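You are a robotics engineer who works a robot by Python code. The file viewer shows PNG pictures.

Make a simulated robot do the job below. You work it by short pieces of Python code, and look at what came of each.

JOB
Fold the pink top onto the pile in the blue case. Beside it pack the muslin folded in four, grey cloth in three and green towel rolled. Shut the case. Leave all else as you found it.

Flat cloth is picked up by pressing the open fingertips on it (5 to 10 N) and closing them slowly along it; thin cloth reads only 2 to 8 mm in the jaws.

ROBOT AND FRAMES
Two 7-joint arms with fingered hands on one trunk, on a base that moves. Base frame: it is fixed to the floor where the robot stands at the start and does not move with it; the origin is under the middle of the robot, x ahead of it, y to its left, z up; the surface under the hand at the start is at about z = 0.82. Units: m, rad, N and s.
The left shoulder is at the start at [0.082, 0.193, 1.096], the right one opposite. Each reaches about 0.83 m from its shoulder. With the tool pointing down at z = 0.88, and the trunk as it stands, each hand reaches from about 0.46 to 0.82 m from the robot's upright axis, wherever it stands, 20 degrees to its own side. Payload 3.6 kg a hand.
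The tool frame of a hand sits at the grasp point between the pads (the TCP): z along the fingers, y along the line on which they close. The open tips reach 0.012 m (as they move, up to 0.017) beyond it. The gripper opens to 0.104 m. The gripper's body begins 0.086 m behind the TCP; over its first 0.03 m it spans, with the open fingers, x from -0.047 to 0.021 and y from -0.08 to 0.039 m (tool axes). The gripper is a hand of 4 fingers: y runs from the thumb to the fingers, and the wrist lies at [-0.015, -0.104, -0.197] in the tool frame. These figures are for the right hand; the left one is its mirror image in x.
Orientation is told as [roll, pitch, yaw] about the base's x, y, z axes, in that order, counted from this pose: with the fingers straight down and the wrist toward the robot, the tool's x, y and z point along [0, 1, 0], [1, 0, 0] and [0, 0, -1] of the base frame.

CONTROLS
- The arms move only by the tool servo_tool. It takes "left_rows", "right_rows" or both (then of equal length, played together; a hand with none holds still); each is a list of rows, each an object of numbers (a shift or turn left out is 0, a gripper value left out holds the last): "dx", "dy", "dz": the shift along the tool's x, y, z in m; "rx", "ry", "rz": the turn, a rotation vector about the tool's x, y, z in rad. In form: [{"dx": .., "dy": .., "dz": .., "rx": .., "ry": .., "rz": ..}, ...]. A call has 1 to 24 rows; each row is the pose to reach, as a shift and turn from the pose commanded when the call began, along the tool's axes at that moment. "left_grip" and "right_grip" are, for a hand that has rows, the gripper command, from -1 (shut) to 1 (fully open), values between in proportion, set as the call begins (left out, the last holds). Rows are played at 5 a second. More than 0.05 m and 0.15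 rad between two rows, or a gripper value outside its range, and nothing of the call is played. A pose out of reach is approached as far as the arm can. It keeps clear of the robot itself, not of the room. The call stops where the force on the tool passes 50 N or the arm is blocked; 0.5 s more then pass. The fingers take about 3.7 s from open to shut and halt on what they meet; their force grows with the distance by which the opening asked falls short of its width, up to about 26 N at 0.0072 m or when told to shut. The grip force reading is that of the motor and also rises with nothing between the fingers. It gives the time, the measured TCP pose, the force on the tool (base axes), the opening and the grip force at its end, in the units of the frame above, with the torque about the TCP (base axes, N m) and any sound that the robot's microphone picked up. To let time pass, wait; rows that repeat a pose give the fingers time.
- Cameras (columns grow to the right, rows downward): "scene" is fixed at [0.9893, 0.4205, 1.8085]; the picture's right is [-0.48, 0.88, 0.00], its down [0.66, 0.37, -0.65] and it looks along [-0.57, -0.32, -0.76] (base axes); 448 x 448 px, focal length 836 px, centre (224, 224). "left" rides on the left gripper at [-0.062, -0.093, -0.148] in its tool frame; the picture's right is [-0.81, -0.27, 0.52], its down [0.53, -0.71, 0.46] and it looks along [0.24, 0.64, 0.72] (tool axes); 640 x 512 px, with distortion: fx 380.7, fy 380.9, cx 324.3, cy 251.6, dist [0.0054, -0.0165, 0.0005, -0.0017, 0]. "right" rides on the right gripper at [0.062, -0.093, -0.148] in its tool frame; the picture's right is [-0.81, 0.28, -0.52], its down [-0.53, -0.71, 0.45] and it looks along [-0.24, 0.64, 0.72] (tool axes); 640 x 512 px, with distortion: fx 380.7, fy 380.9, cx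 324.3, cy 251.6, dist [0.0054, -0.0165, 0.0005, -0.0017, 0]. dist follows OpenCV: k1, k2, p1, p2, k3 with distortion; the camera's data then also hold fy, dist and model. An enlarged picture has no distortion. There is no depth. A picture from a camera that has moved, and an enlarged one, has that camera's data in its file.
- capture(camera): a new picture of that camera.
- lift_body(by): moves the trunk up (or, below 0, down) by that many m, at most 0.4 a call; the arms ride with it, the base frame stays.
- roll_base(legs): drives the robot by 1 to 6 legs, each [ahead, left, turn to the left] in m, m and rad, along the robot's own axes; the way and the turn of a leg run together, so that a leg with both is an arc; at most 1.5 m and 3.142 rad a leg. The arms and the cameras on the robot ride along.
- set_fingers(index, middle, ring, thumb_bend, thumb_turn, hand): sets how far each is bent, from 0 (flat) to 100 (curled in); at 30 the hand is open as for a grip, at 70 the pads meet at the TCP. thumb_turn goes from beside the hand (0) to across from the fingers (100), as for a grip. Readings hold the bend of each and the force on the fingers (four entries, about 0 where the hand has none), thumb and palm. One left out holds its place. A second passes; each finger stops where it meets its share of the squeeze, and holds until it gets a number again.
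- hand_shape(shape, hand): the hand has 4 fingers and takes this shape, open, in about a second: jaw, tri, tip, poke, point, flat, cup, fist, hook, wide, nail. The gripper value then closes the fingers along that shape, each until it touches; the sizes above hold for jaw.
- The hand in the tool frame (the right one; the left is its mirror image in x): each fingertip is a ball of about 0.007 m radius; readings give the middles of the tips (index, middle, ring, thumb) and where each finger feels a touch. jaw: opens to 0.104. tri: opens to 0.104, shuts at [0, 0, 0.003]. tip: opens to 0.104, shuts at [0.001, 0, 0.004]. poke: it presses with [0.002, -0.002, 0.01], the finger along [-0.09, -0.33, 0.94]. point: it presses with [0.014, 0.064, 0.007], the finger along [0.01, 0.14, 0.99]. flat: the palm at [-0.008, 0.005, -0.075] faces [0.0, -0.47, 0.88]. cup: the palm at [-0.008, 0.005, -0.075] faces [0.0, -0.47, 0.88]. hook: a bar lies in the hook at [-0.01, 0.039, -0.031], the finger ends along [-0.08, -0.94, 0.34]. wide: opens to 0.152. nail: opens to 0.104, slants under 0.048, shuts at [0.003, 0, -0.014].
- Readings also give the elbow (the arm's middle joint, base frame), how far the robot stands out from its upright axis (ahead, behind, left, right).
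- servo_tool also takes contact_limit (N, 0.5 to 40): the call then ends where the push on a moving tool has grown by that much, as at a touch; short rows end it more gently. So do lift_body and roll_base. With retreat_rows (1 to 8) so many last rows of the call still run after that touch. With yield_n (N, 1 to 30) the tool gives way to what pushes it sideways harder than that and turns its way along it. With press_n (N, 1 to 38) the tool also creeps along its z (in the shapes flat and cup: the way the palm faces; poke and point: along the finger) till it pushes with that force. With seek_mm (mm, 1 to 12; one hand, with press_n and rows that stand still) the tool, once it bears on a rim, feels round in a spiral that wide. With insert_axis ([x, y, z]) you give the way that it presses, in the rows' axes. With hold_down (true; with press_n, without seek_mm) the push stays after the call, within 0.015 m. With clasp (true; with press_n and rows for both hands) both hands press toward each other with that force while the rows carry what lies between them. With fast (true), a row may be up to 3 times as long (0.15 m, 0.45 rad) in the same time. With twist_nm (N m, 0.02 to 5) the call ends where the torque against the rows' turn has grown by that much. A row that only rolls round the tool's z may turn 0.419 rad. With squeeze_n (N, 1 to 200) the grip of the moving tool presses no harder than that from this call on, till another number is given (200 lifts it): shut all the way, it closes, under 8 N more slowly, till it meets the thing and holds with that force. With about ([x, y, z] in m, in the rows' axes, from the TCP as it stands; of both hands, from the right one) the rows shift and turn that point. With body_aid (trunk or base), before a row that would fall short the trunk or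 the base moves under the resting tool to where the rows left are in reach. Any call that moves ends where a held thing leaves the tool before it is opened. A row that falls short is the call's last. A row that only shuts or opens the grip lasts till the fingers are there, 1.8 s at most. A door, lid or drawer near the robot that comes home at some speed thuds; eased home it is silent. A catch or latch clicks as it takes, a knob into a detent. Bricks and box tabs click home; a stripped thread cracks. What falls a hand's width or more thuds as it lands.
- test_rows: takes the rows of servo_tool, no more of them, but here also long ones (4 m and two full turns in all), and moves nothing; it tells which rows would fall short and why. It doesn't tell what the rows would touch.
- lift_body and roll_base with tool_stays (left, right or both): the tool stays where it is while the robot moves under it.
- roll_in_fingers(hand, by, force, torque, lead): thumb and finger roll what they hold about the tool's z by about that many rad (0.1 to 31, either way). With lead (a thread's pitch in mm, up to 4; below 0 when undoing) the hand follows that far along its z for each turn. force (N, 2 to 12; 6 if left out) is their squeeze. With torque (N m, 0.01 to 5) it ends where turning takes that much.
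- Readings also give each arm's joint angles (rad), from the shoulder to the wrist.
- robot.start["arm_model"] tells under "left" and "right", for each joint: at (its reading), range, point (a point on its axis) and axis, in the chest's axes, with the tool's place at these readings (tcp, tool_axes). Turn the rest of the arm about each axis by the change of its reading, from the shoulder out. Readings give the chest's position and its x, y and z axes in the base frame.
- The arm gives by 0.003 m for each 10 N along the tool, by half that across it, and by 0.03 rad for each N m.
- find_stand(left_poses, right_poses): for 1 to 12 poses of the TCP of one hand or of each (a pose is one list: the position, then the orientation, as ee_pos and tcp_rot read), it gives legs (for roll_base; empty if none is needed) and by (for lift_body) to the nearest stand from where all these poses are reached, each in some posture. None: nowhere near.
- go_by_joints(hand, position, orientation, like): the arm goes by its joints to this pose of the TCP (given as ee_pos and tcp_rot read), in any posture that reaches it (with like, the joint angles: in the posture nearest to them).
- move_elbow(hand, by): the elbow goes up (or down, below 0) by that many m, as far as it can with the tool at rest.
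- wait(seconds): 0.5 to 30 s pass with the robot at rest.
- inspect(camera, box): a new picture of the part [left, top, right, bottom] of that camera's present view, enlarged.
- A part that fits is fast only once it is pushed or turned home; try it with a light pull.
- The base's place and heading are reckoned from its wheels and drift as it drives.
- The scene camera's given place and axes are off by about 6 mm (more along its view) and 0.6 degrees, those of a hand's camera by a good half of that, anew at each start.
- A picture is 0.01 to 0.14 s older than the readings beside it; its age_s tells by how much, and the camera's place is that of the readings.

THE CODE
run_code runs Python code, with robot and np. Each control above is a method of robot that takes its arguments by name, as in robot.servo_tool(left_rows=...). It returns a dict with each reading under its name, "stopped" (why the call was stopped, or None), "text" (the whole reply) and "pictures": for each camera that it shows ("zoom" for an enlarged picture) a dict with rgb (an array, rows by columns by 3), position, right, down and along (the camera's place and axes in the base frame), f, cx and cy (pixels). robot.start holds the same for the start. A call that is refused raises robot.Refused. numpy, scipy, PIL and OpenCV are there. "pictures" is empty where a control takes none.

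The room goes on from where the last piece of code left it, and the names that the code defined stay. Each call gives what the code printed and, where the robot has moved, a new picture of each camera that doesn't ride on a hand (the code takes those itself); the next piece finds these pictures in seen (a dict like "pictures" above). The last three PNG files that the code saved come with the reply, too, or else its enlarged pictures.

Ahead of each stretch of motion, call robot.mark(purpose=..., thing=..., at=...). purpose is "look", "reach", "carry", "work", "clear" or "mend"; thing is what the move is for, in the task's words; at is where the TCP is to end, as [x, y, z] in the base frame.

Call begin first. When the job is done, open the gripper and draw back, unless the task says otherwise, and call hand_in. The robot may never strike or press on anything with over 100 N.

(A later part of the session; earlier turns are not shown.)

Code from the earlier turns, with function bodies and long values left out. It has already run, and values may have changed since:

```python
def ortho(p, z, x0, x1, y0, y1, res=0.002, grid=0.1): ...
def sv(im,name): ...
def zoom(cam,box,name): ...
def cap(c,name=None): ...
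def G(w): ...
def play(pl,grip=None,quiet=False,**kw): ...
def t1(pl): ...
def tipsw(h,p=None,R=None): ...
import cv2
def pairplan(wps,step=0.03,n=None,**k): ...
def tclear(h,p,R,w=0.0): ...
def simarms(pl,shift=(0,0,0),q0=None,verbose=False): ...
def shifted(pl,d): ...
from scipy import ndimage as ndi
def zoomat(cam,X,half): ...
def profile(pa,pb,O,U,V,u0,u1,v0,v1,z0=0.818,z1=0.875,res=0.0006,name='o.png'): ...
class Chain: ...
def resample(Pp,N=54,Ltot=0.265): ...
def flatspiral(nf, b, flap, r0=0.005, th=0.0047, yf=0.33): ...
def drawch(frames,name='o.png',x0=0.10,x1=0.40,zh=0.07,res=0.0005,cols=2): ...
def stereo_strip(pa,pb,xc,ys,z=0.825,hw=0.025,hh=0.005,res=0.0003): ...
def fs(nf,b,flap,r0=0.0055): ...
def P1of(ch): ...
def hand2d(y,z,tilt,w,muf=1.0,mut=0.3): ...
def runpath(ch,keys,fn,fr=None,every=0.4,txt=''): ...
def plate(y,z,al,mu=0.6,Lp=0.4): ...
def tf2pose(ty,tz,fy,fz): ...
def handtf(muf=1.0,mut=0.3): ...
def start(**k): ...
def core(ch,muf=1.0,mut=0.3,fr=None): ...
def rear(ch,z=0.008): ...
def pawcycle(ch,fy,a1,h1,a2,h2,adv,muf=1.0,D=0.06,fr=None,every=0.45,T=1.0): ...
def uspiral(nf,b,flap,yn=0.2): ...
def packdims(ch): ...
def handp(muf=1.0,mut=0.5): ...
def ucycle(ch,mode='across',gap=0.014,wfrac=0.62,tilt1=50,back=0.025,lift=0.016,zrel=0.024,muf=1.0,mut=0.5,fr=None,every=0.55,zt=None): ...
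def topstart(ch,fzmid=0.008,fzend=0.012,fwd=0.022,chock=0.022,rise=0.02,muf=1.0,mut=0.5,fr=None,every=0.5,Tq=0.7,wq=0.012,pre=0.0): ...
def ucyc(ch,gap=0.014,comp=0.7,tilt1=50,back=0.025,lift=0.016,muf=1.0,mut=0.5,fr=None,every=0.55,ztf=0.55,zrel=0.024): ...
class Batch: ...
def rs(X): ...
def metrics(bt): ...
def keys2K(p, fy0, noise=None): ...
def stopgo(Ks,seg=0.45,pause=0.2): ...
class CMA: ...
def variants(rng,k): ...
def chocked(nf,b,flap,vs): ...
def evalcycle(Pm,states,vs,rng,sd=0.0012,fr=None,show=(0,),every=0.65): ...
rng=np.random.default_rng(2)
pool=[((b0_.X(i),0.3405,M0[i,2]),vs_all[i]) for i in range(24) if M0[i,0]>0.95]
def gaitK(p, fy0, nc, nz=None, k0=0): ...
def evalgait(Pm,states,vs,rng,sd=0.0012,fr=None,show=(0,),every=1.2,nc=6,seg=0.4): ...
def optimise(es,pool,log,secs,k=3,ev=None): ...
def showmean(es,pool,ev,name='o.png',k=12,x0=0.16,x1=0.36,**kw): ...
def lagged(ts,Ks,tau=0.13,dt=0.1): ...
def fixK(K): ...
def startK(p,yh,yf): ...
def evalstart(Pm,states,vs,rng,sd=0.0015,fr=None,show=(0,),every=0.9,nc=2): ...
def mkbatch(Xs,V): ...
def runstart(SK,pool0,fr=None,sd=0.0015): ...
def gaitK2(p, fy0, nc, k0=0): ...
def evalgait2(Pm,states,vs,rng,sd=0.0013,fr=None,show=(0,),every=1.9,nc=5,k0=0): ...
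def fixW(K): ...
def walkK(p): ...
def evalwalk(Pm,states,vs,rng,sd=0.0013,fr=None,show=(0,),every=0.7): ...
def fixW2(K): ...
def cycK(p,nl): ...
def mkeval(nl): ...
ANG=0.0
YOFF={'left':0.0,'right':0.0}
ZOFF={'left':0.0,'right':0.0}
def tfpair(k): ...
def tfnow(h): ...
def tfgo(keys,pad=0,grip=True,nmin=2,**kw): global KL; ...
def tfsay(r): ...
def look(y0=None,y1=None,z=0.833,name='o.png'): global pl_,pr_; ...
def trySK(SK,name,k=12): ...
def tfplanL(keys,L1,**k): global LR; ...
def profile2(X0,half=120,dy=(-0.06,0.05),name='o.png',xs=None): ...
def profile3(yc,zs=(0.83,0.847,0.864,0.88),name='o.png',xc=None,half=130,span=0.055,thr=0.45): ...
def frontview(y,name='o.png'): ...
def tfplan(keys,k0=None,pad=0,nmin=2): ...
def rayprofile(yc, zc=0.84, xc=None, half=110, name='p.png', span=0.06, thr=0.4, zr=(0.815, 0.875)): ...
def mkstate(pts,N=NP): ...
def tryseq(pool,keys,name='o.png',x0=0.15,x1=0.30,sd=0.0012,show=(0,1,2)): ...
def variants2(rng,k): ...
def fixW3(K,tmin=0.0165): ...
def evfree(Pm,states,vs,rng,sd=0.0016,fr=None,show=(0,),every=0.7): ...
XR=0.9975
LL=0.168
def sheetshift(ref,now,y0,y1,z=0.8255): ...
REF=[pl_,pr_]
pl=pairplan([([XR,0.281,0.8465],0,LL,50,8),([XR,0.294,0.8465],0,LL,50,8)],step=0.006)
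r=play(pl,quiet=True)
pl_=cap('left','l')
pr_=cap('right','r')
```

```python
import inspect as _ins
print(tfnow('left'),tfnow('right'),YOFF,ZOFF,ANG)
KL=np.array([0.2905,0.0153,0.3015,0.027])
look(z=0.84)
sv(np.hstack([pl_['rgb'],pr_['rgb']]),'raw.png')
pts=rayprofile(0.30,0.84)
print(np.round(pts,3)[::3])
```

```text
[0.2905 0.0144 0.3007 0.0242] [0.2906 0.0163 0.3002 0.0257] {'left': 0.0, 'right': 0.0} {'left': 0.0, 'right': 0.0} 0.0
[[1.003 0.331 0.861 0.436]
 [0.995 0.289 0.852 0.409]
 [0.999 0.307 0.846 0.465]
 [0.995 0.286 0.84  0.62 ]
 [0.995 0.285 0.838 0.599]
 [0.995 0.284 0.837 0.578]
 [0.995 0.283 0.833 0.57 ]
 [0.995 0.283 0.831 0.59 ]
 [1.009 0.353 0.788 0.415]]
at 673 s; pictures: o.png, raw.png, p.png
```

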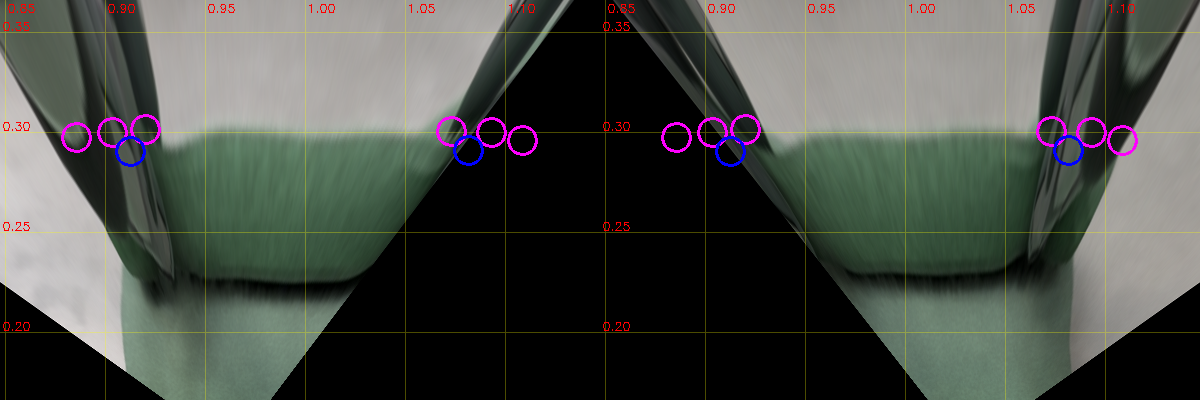

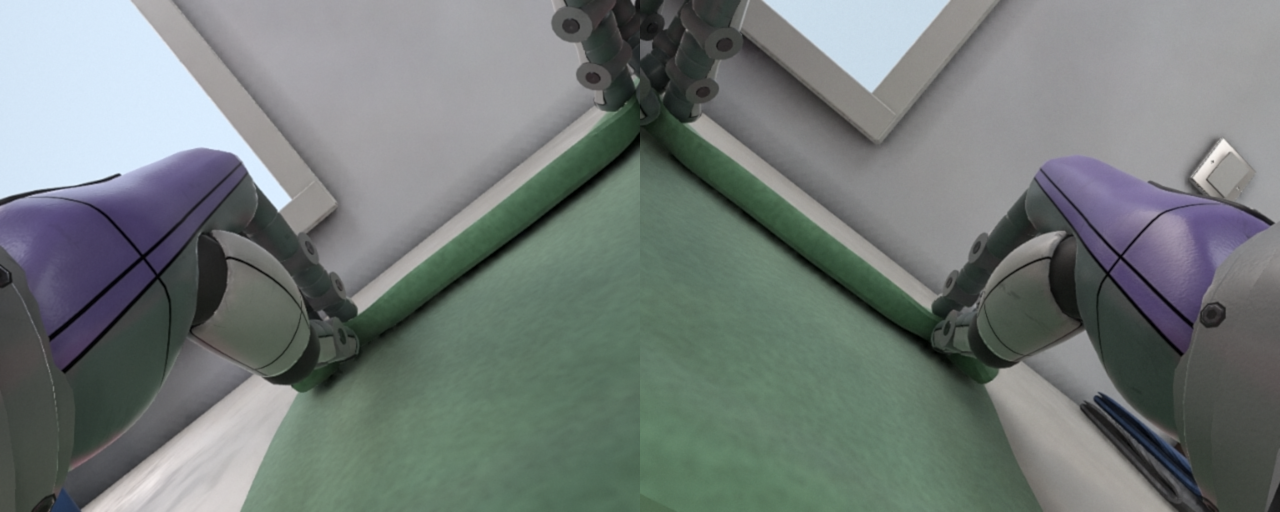

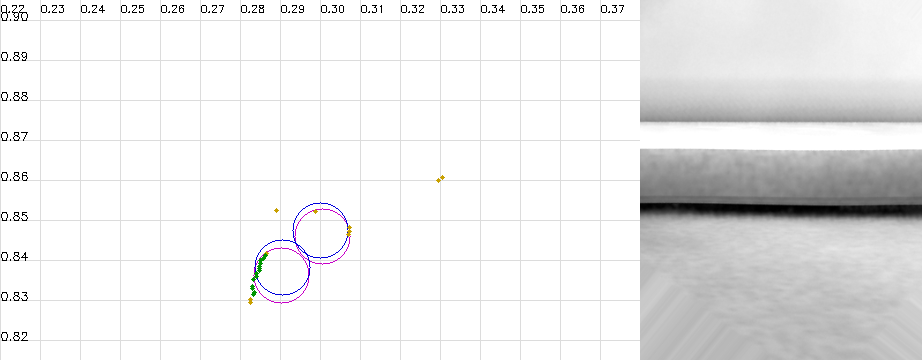

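```python
import time
VS=[p[1] for p in pool][:18]
def cur_state(rear,flap,front=0.283):
    th=0.00275
    pts=[(rear-0.035,th),(rear-0.022,th),(rear-0.011,0.0035),(rear-th,0.0125),(rear-0.011,0.021),((rear+front)/2,0.0215),(front+0.009,0.020),(front+th,0.0145),(front+0.009,0.0088),(front+0.018,0.0084),(front+flap,0.0084)]
    return mkstate(pts)
cases=[(r_,f_) for r_ in (0.322,0.329,0.336) for f_ in (0.024,0.030)]
Xs=[cur_state(*cases[i%6]) for i in range(18)]
bt=mkbatch(Xs,VS); t0_=bt.turns().copy(); bt.run(1.5)
print(np.round(t0_,2)); print(np.round(bt.turns(),2)); print(np.round(metrics(bt)[:,2:5],3).T)
drawch([(Xs[i],[],'') for i in range(6)]+[(bt.X(i),[],'%.4f'%VS[i]['c']) for i in range(18)],'o.png',x0=0.25,x1=0.40,zh=0.05,cols=3,res=0.0005)
```

```text
[1. 1. 1. 1. 1. 1. 1. 1. 1. 1. 1. 1. 1. 1. 1. 1. 1. 1.]
[0.5  0.52 0.5  0.5  0.5  0.5  0.5  0.5  0.5  0.5  0.5  0.5  0.5  0.56 0.5  0.5  1.   0.5 ]
[[0.313 0.319 0.311 0.318 0.312 0.316 0.312 0.318 0.311 0.318 0.312 0.316 0.312 0.324 0.311 0.318 0.287 0.318]
 [0.347 0.353 0.354 0.36  0.361 0.367 0.347 0.353 0.353 0.359 0.361 0.366 0.347 0.356 0.353 0.36  0.336 0.367]
 [0.01  0.012 0.011 0.011 0.012 0.011 0.011 0.01  0.012 0.011 0.012 0.011 0.01  0.013 0.012 0.011 0.015 0.011]]
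at 673 s; pictures: o.png
```

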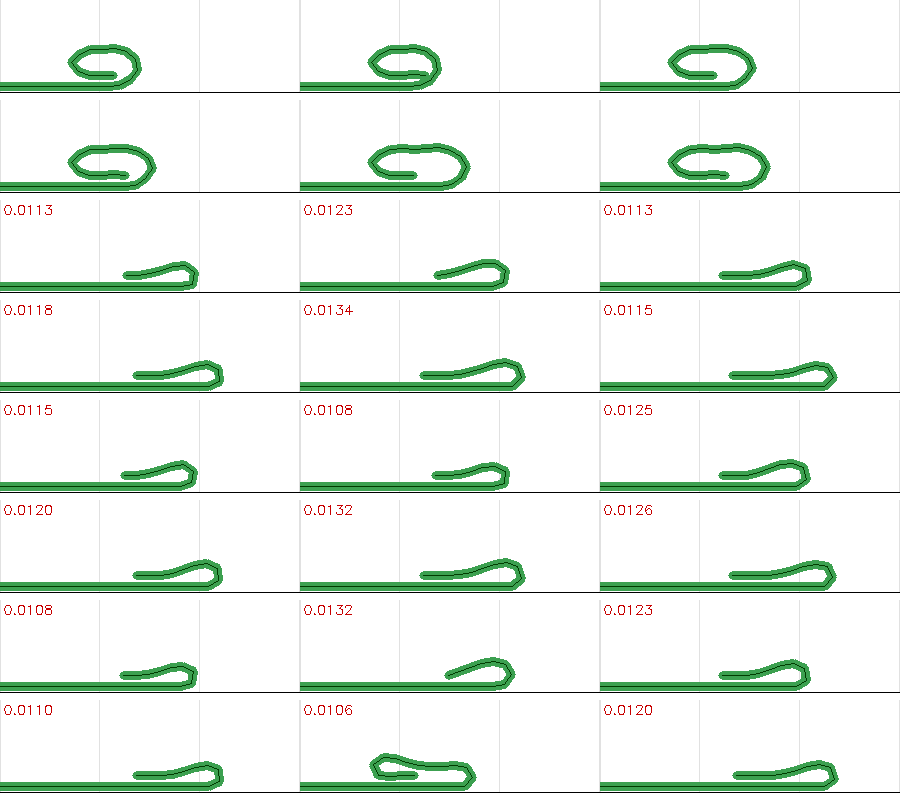

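```python
Xs=[cur_state(*cases[i%6],front=0.284+0.002*(i//6)) for i in range(18)]
bt=mkbatch(Xs,VS)
K0=np.array([0.270,0.0165,0.301,0.0215])
bt.play([0,0.1,0.8],np.array([[[0.274,0.016,0.301,0.031],[0.272,0.016,0.301,0.0225],K0]]*18))
poolC=[((bt.X(i),K0,None),VS[i]) for i in range(18)]
print(np.round(bt.turns(),2))
keys=[(0.272,0.025,0.301,0.0215),(0.284,0.027,0.303,0.0225),(0.297,0.0255,0.316,0.0255),(0.297,0.021,0.316,0.027),(0.297,0.021,0.334,0.027),(0.297,0.021,0.350,0.016),(0.297,0.021,0.352,0.008)]
bt2,Ks=tryseq(poolC,keys,x0=0.25,x1=0.40,show=(0,3,4,11))
```

```text
[1.01 1.01 1.01 1.01 1.01 1.01 1.01 1.01 1.01 1.   1.01 1.   1.01 0.95 1.01 1.   1.01 1.  ]
turns [1.02 1.   1.01 1.01 1.01 0.5  1.01 1.01 1.02 1.   1.01 1.   1.01 0.93 1.01 1.   1.01 0.99]
front [0.292 0.295 0.295 0.295 0.293 0.317 0.297 0.291 0.295 0.297 0.295 0.298 0.299 0.301 0.298 0.298 0.295 0.299]
rear [0.327 0.33  0.336 0.335 0.341 0.368 0.329 0.33  0.335 0.336 0.341 0.346 0.328 0.325 0.335 0.335 0.341 0.345]
hem [0.308 0.313 0.308 0.314 0.308 0.317 0.31  0.307 0.312 0.317 0.31  0.316 0.311 0.322 0.314 0.318 0.312 0.319]
at 673 s; pictures: o.png
```

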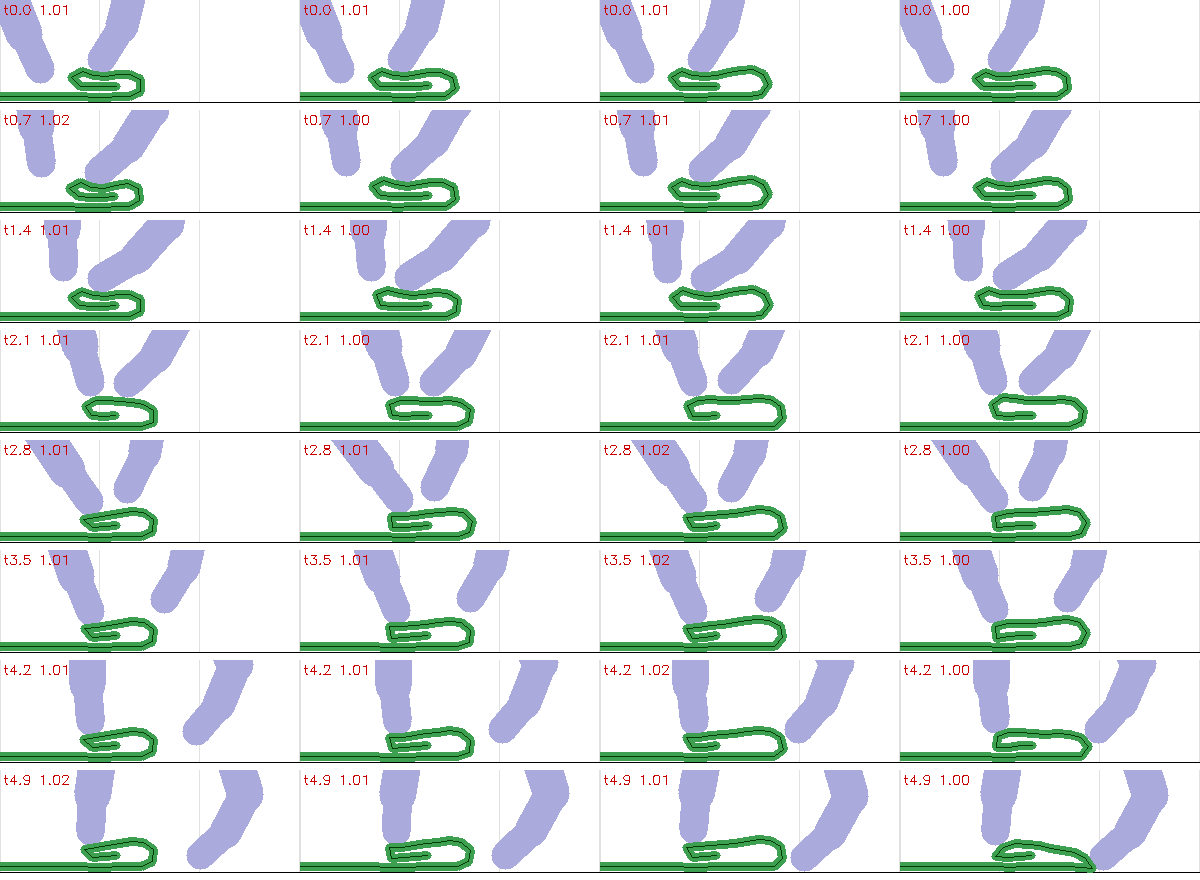

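```python
robot.mark(purpose='work',thing='green towel',at=[XR,0.287,0.845])
r=tfgo([(0.2885,0.0175,0.3015,0.0250)],grip=False)
r=tfgo([(0.272,0.0195,0.301,0.022)],pad=1)
look(z=0.84)
sv(np.hstack([pl_['rgb'],pr_['rgb']]),'raw.png')
pts=rayprofile(0.30,0.84)
```

```text
t=674.2 stop=None
  left [0.2863 0.0171 0.2988 0.0237] tilt 34 F [0.8, 0.0, -0.4] w 0.0000 gf 25.9
  right [0.2882 0.0171 0.3    0.0235] tilt 34 F [-1.0, 1.0, 1.3] w 0.0000 gf 26.0
t=676.2 stop=None
  left [0.2716 0.019  0.3001 0.0212] tilt 7 F [-0.1, 0.1, 0.2] w 0.0154 gf 0.0
  right [0.2719 0.0192 0.3005 0.0224] tilt 7 F [0.0, 0.9, 1.0] w 0.0158 gf 0.1
at 676 s; pictures: scene, o.png, raw.png, p.png
```

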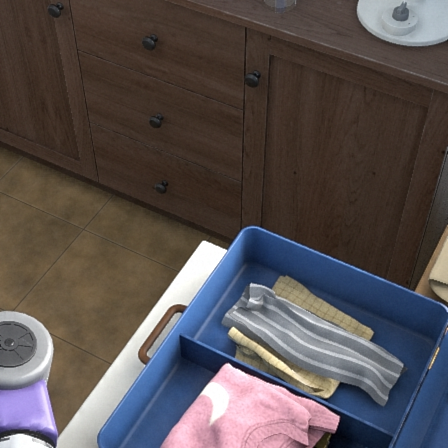

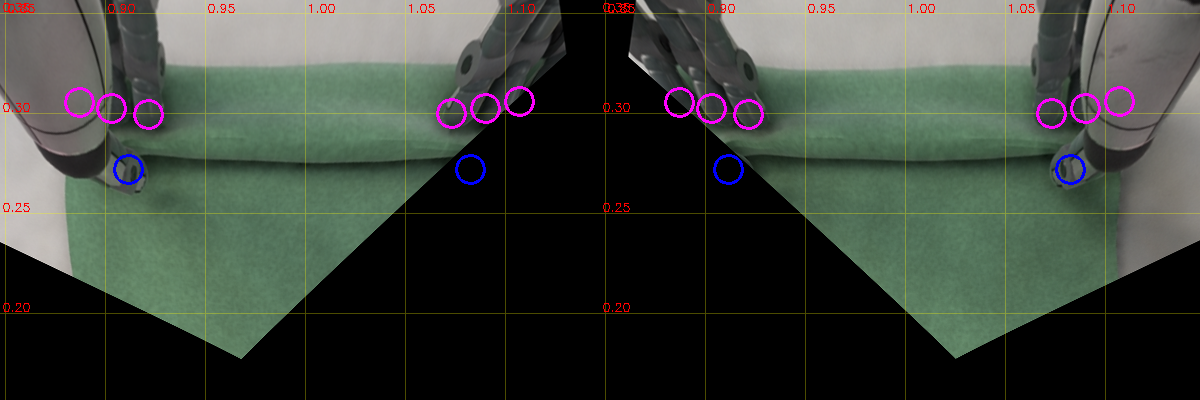

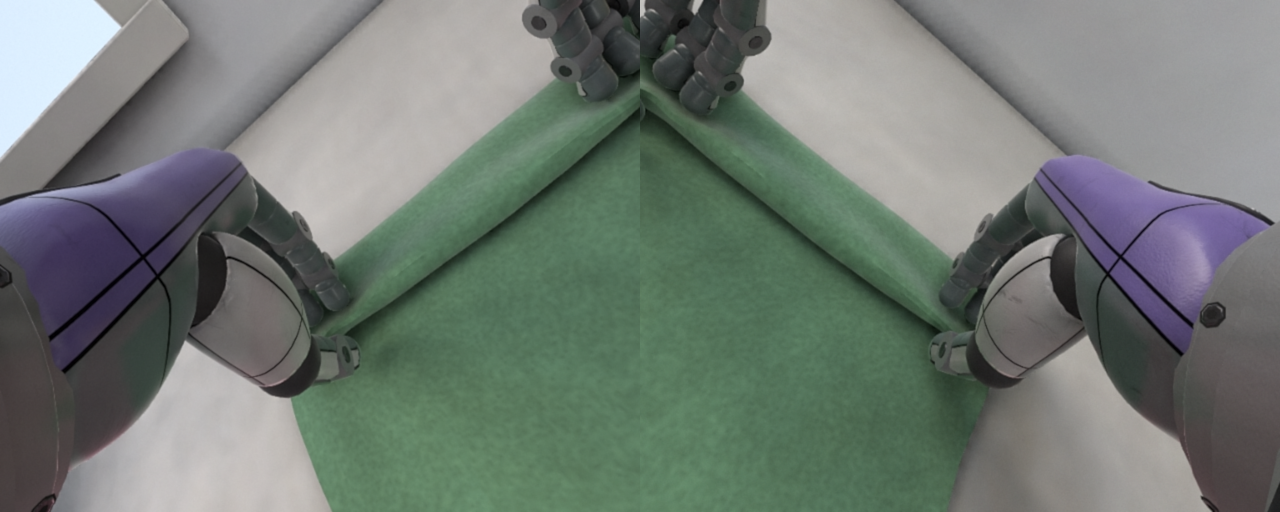

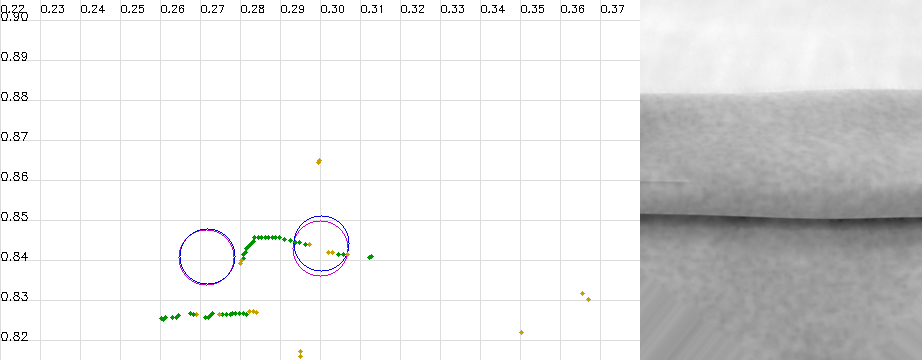

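```python
cases=[(r_,f_) for r_ in (0.322,0.325,0.329) for f_ in (0.026,0.032)]
Xs=[cur_state(*cases[i%6],front=0.280+0.001*(i//6)) for i in range(18)]
bt=mkbatch(Xs,VS)
K0=np.array([0.270,0.019,0.3003,0.0218])
bt.play([0,0.1,0.8],np.array([[[0.27,0.019,0.3,0.031],[0.27,0.019,0.3,0.0225],K0]]*18))
poolC=[((bt.X(i),K0,None),VS[i]) for i in range(18)]
print(np.round(metrics(bt)[:,2:4],3).T, np.round(bt.Z[:,-1].real,3))
def runseq(pool,keys,ts,show=(0,3,4,11),every=0.4,name='o.png',x0=0.25,x1=0.40,sd=0.001,draw=True):
    Ks=[np.vstack([K0_,np.array(keys,float)+rng.normal(0,sd,2)[[0,1,0,1]]*0.8]) for (X,K0_,_),v in pool]
    bt=mkbatch([p[0][0] for p in pool],[p[1] for p in pool]); fr={}
    bt.play(*lagged([0]+list(ts),np.array(Ks),0.1),fr,every,show); Mx=metrics(bt)
    print('turns',np.round(bt.turns(),2)); print('front',np.round(Mx[:,2],3)); print('rear',np.round(Mx[:,3],3)); print('hem',np.round(bt.Z[:,-1].real,3))
    n=len(fr[show[0]])
    if draw: drawch([fr[b][i] for i in range(n) for b in show],name,x0=x0,x1=x1,zh=0.05,cols=len(show),res=0.0005)
    return bt,np.array(Ks)
print('A'); kA=[(0.273,0.031,0.301,0.022),(0.281,0.032,0.310,0.0265),(0.289,0.029,0.318,0.028),(0.294,0.0215,0.322,0.028),(0.294,0.0215,0.322,0.028)]
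runseq(poolC,kA,[0.8,1.0,1.2,1.6,2.4],name='a.png')
print('B'); kB=[(0.273,0.031,0.301,0.022),(0.286,0.031,0.302,0.022),(0.292,0.028,0.308,0.026),(0.294,0.0215,0.310,0.027),(0.294,0.0215,0.31,0.027)]
runseq(poolC,kB,[0.8,1.4,1.8,2.2,2.8],name='b.png');
```

```text
[[0.283 0.282 0.283 0.283 0.283 0.283 0.284 0.283 0.284 0.284 0.284 0.284 0.285 0.284 0.285 0.284 0.284 0.285]
 [0.32  0.32  0.324 0.324 0.327 0.328 0.321 0.321 0.324 0.324 0.327 0.327 0.321 0.321 0.324 0.324 0.327 0.327]] [0.306 0.312 0.306 0.312 0.306 0.312 0.307 0.312 0.307 0.313 0.307 0.313 0.308 0.313 0.308 0.314 0.308 0.314]
A
turns [1.01 1.   0.5  0.89 1.01 0.96 0.5  0.5  1.01 1.   1.02 1.01 0.5  1.01 1.01 1.   0.5  1.  ]
front [0.294 0.294 0.307 0.307 0.295 0.304 0.31  0.308 0.295 0.295 0.295 0.298 0.305 0.295 0.296 0.304 0.311 0.296]
rear [0.332 0.332 0.35  0.346 0.339 0.347 0.348 0.35  0.335 0.334 0.338 0.342 0.345 0.331 0.334 0.342 0.356 0.339]
hem [0.306 0.312 0.307 0.312 0.306 0.312 0.31  0.308 0.307 0.313 0.307 0.314 0.305 0.313 0.308 0.314 0.311 0.314]
B
turns [1.01 1.   1.01 1.   1.01 1.   1.   1.   1.   1.   1.01 1.   1.   1.   1.01 1.   0.5  1.  ]
front [0.288 0.288 0.287 0.286 0.288 0.288 0.289 0.288 0.289 0.29  0.289 0.289 0.29  0.289 0.29  0.29  0.31  0.29 ]
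rear [0.326 0.326 0.328 0.327 0.333 0.333 0.325 0.325 0.329 0.33  0.332 0.332 0.325 0.324 0.329 0.33  0.355 0.332]
hem [0.306 0.312 0.306 0.312 0.306 0.312 0.307 0.312 0.307 0.317 0.307 0.313 0.308 0.313 0.31  0.314 0.31  0.314]
at 676 s; pictures: a.png, b.png
```

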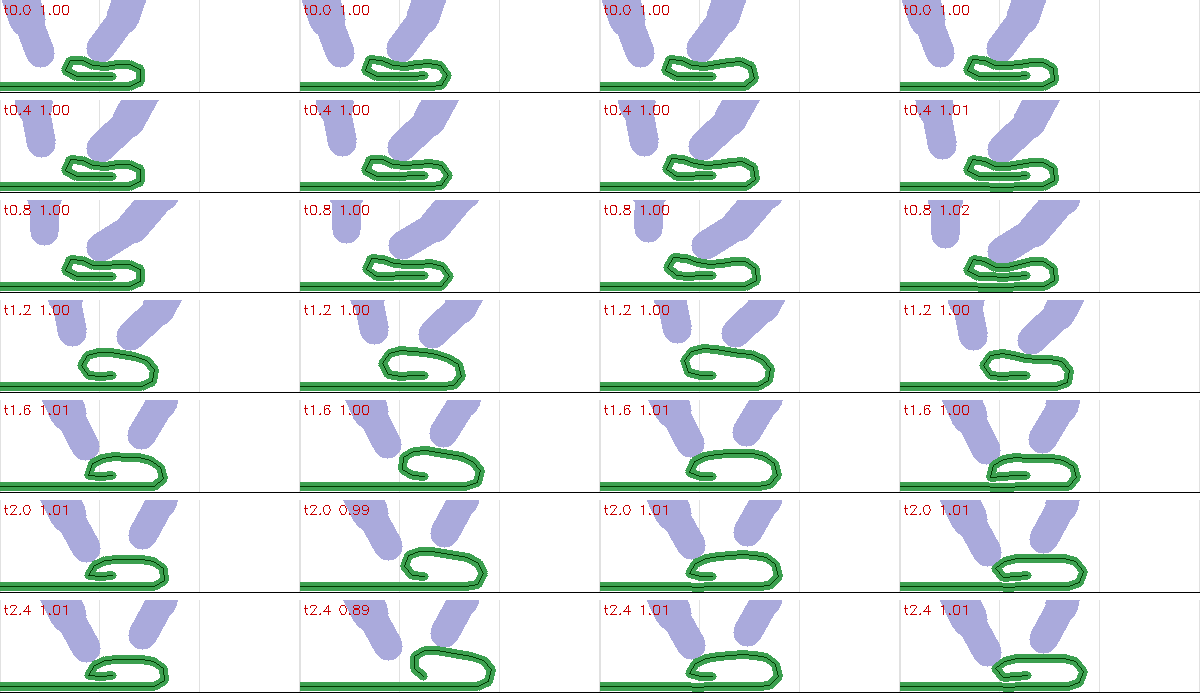

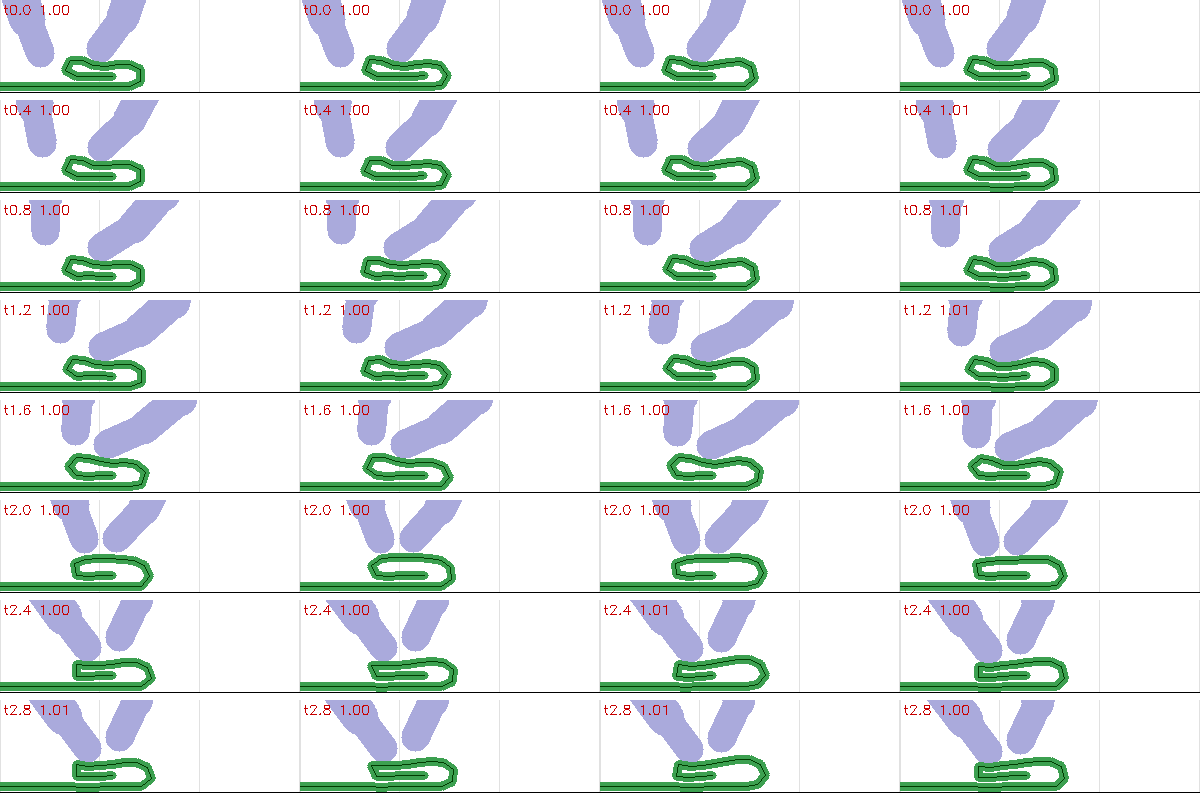

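```python
r=tfgo([(0.273,0.032,0.3008,0.0222)],grip=False)
r=tfgo([(0.2845,0.0305,0.3015,0.0225)],pad=1)
look(z=0.84)
sv(np.hstack([pl_['rgb'],pr_['rgb']]),'raw.png')
pts=rayprofile(0.30,0.84)
```

```text
t=677.7 stop=None
  left [0.2723 0.032  0.2991 0.022 ] tilt -17 F [0.3, -0.1, 0.0] w 0.0154 gf 0.0
  right [0.2725 0.0321 0.2998 0.0231] tilt -17 F [0.5, 0.3, 0.4] w 0.0158 gf 0.2
t=678.7 stop=None
  left [0.2906 0.0302 0.2994 0.0245] tilt -22 F [0.3, -0.4, 0.3] w 0.0055 gf 8.6
  right [0.289  0.0314 0.2988 0.0244] tilt -22 F [0.2, 0.1, 0.4] w 0.0051 gf 0.2
at 679 s; pictures: scene, o.png, raw.png, p.png
```

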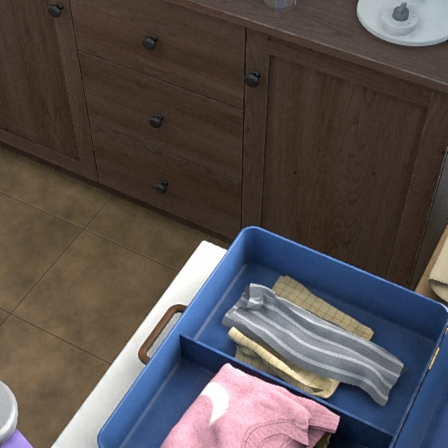

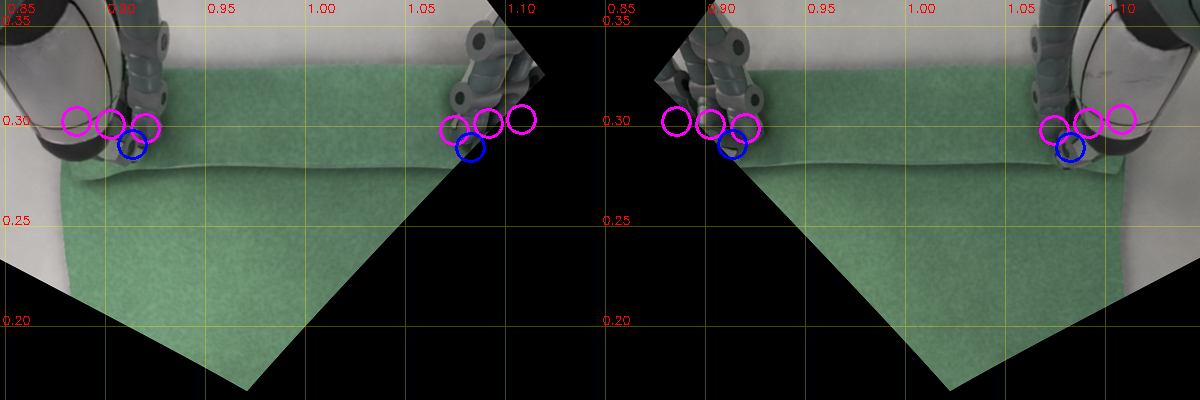

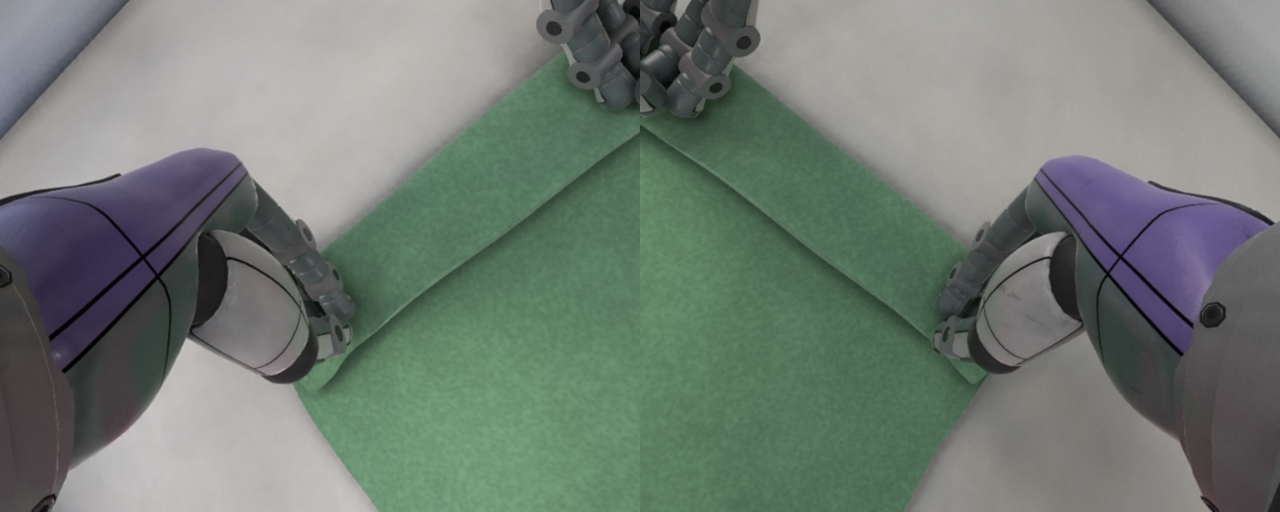

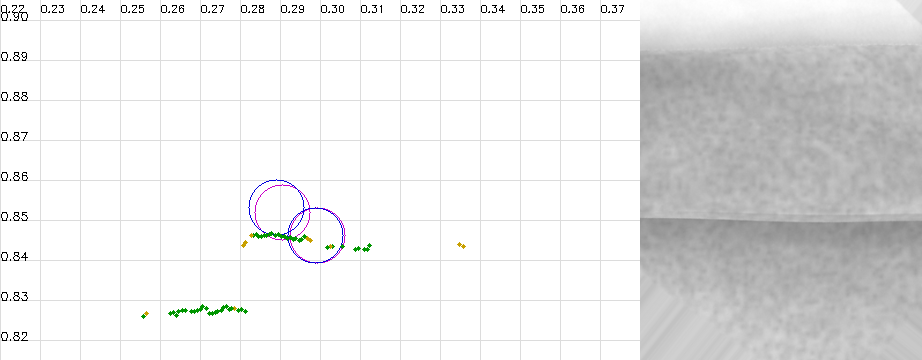

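```python
r=tfgo([(0.288,0.0265,0.3050,0.0250),(0.2905,0.0212,0.307,0.0265)],grip=False)
look(z=0.84,name='a.png')
print([ (np.round(tipsw(h),3)) for h in ('left','right')])
sv(np.hstack([pl_['rgb'],pr_['rgb']]),'raw.png')
pts=rayprofile(0.30,0.84)
```

```text
t=680.7 stop=None
  left [0.2892 0.0218 0.3066 0.0275] tilt 21 F [-0.2, 0.4, 0.0] w 0.0029 gf 0.2
  right [0.2903 0.0221 0.307  0.0264] tilt 21 F [0.6, 0.8, 0.6] w 0.0033 gf 0.0
[array([[0.921, 0.306, 0.849],
       [0.903, 0.309, 0.85 ],
       [0.886, 0.31 , 0.853],
       [0.912, 0.289, 0.843]]), array([[1.074, 0.306, 0.848],
       [1.091, 0.31 , 0.849],
       [1.108, 0.31 , 0.854],
       [1.083, 0.29 , 0.844]])]
at 681 s; pictures: scene, a.png, raw.png, p.png
```

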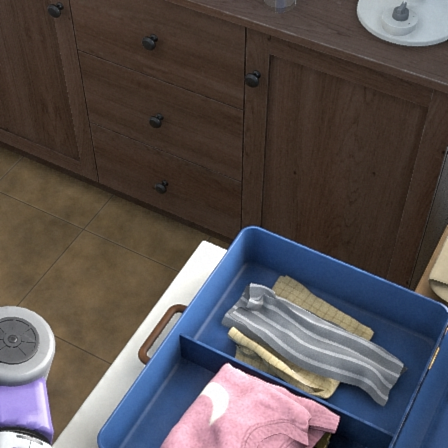

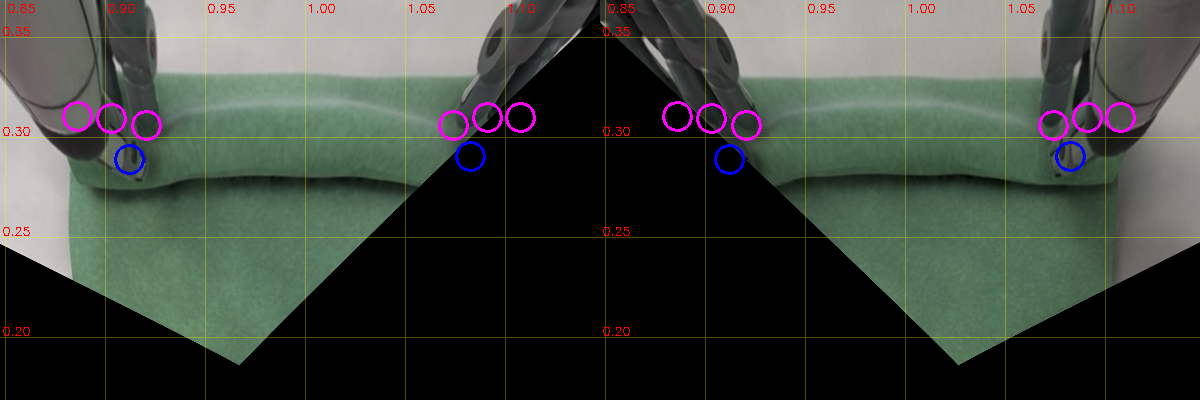

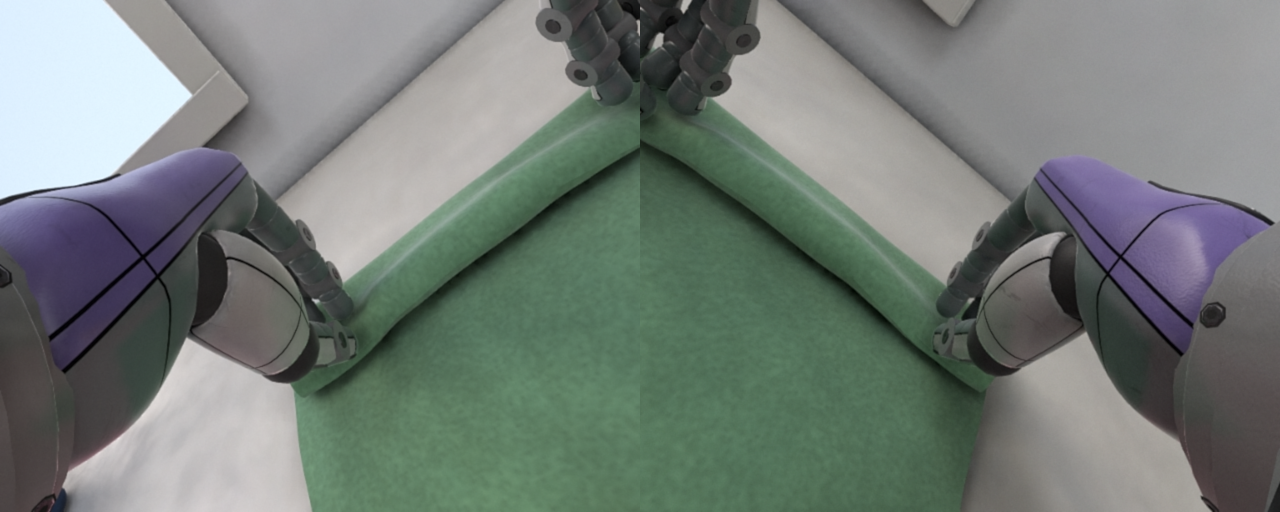

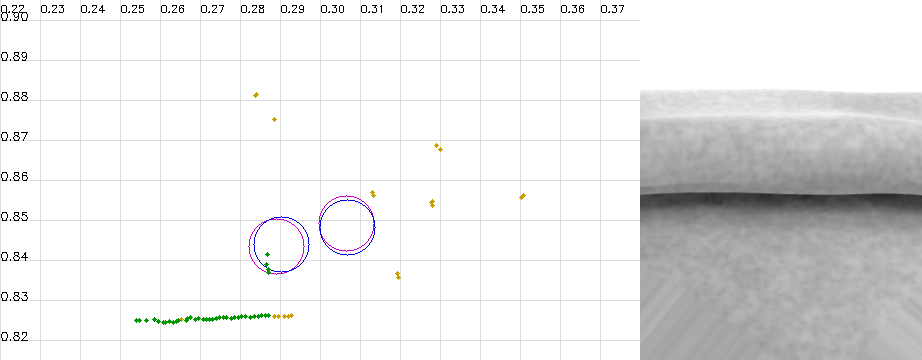

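```python
za=zoomat('left',[XR,0.29,0.835],70); zb=zoomat('right',[XR,0.29,0.835],70)
def en(a,g=0.6): 
    a=np.asarray(a).astype(float)/255; return (np.clip(a**g*1.15,0,1)*255).astype(np.uint8)
sv(np.hstack([en(za['rgb']),en(zb['rgb'])]),'a.png')
za=zoomat('left',[0.90,0.28,0.835],70); zb=zoomat('right',[1.095,0.28,0.835],70)
sv(np.hstack([en(za['rgb']),en(zb['rgb'])]),'b.png')
frontview(0.286,'c.png')
```

```text
at 681 s; pictures: a.png, b.png, c.png
```

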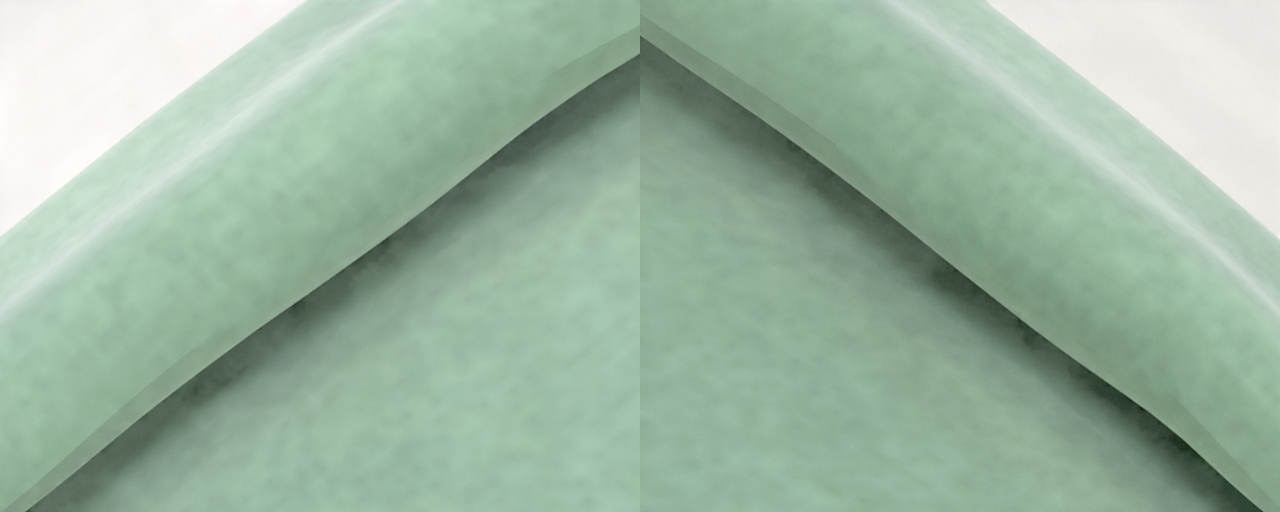

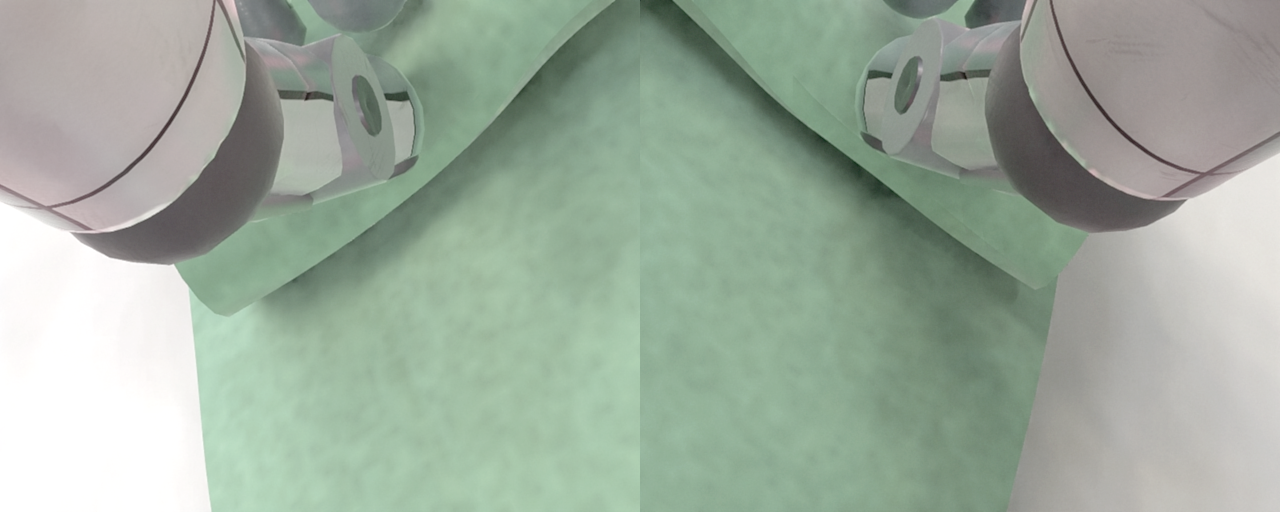

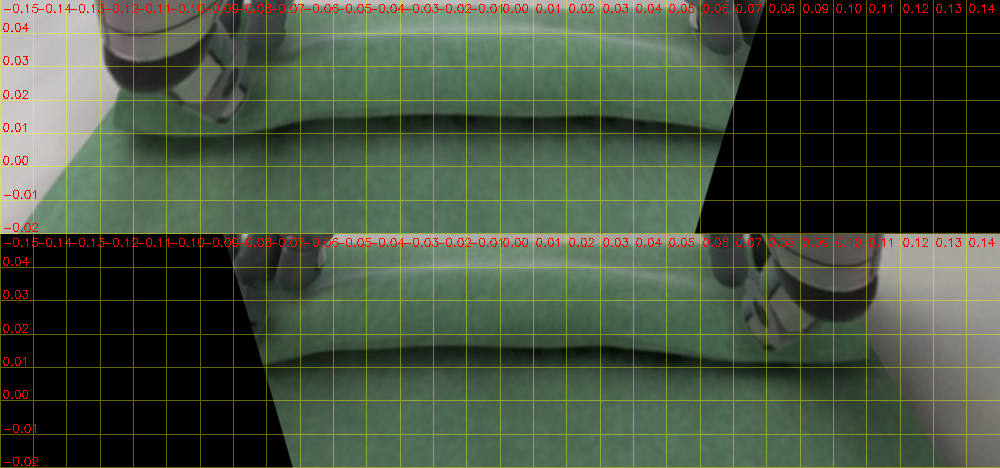

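```python
r=tfgo([(0.2900,0.0208,0.328,0.029)],pad=0)
if r and abs(r['left_gripper_width']-r['right_gripper_width'])<0.003:
    r=tfgo([(0.2900,0.0208,0.346,0.024),(0.2900,0.0208,0.350,0.008)],pad=0)
look(z=0.84,name='a.png')
sv(np.hstack([pl_['rgb'],pr_['rgb']]),'raw.png')
pts=rayprofile(0.31,0.84)
```

```text
t=681.9 stop=None
  left [0.2898 0.0205 0.3275 0.029 ] tilt 14 F [-0.5, 0.1, -0.1] w 0.0227 gf 0.0
  right [0.2897 0.0212 0.328  0.0292] tilt 14 F [0.3, 1.0, 1.1] w 0.0235 gf 0.0
t=683.5 stop=None
  left [0.2904 0.0217 0.3495 0.0083] tilt -11 F [-0.3, -0.2, -0.4] w 0.0447 gf 0.1
  right [0.29   0.0207 0.3486 0.0077] tilt -11 F [0.3, 0.3, 0.6] w 0.0451 gf 0.1
at 684 s; pictures: scene, a.png, raw.png, p.png
```

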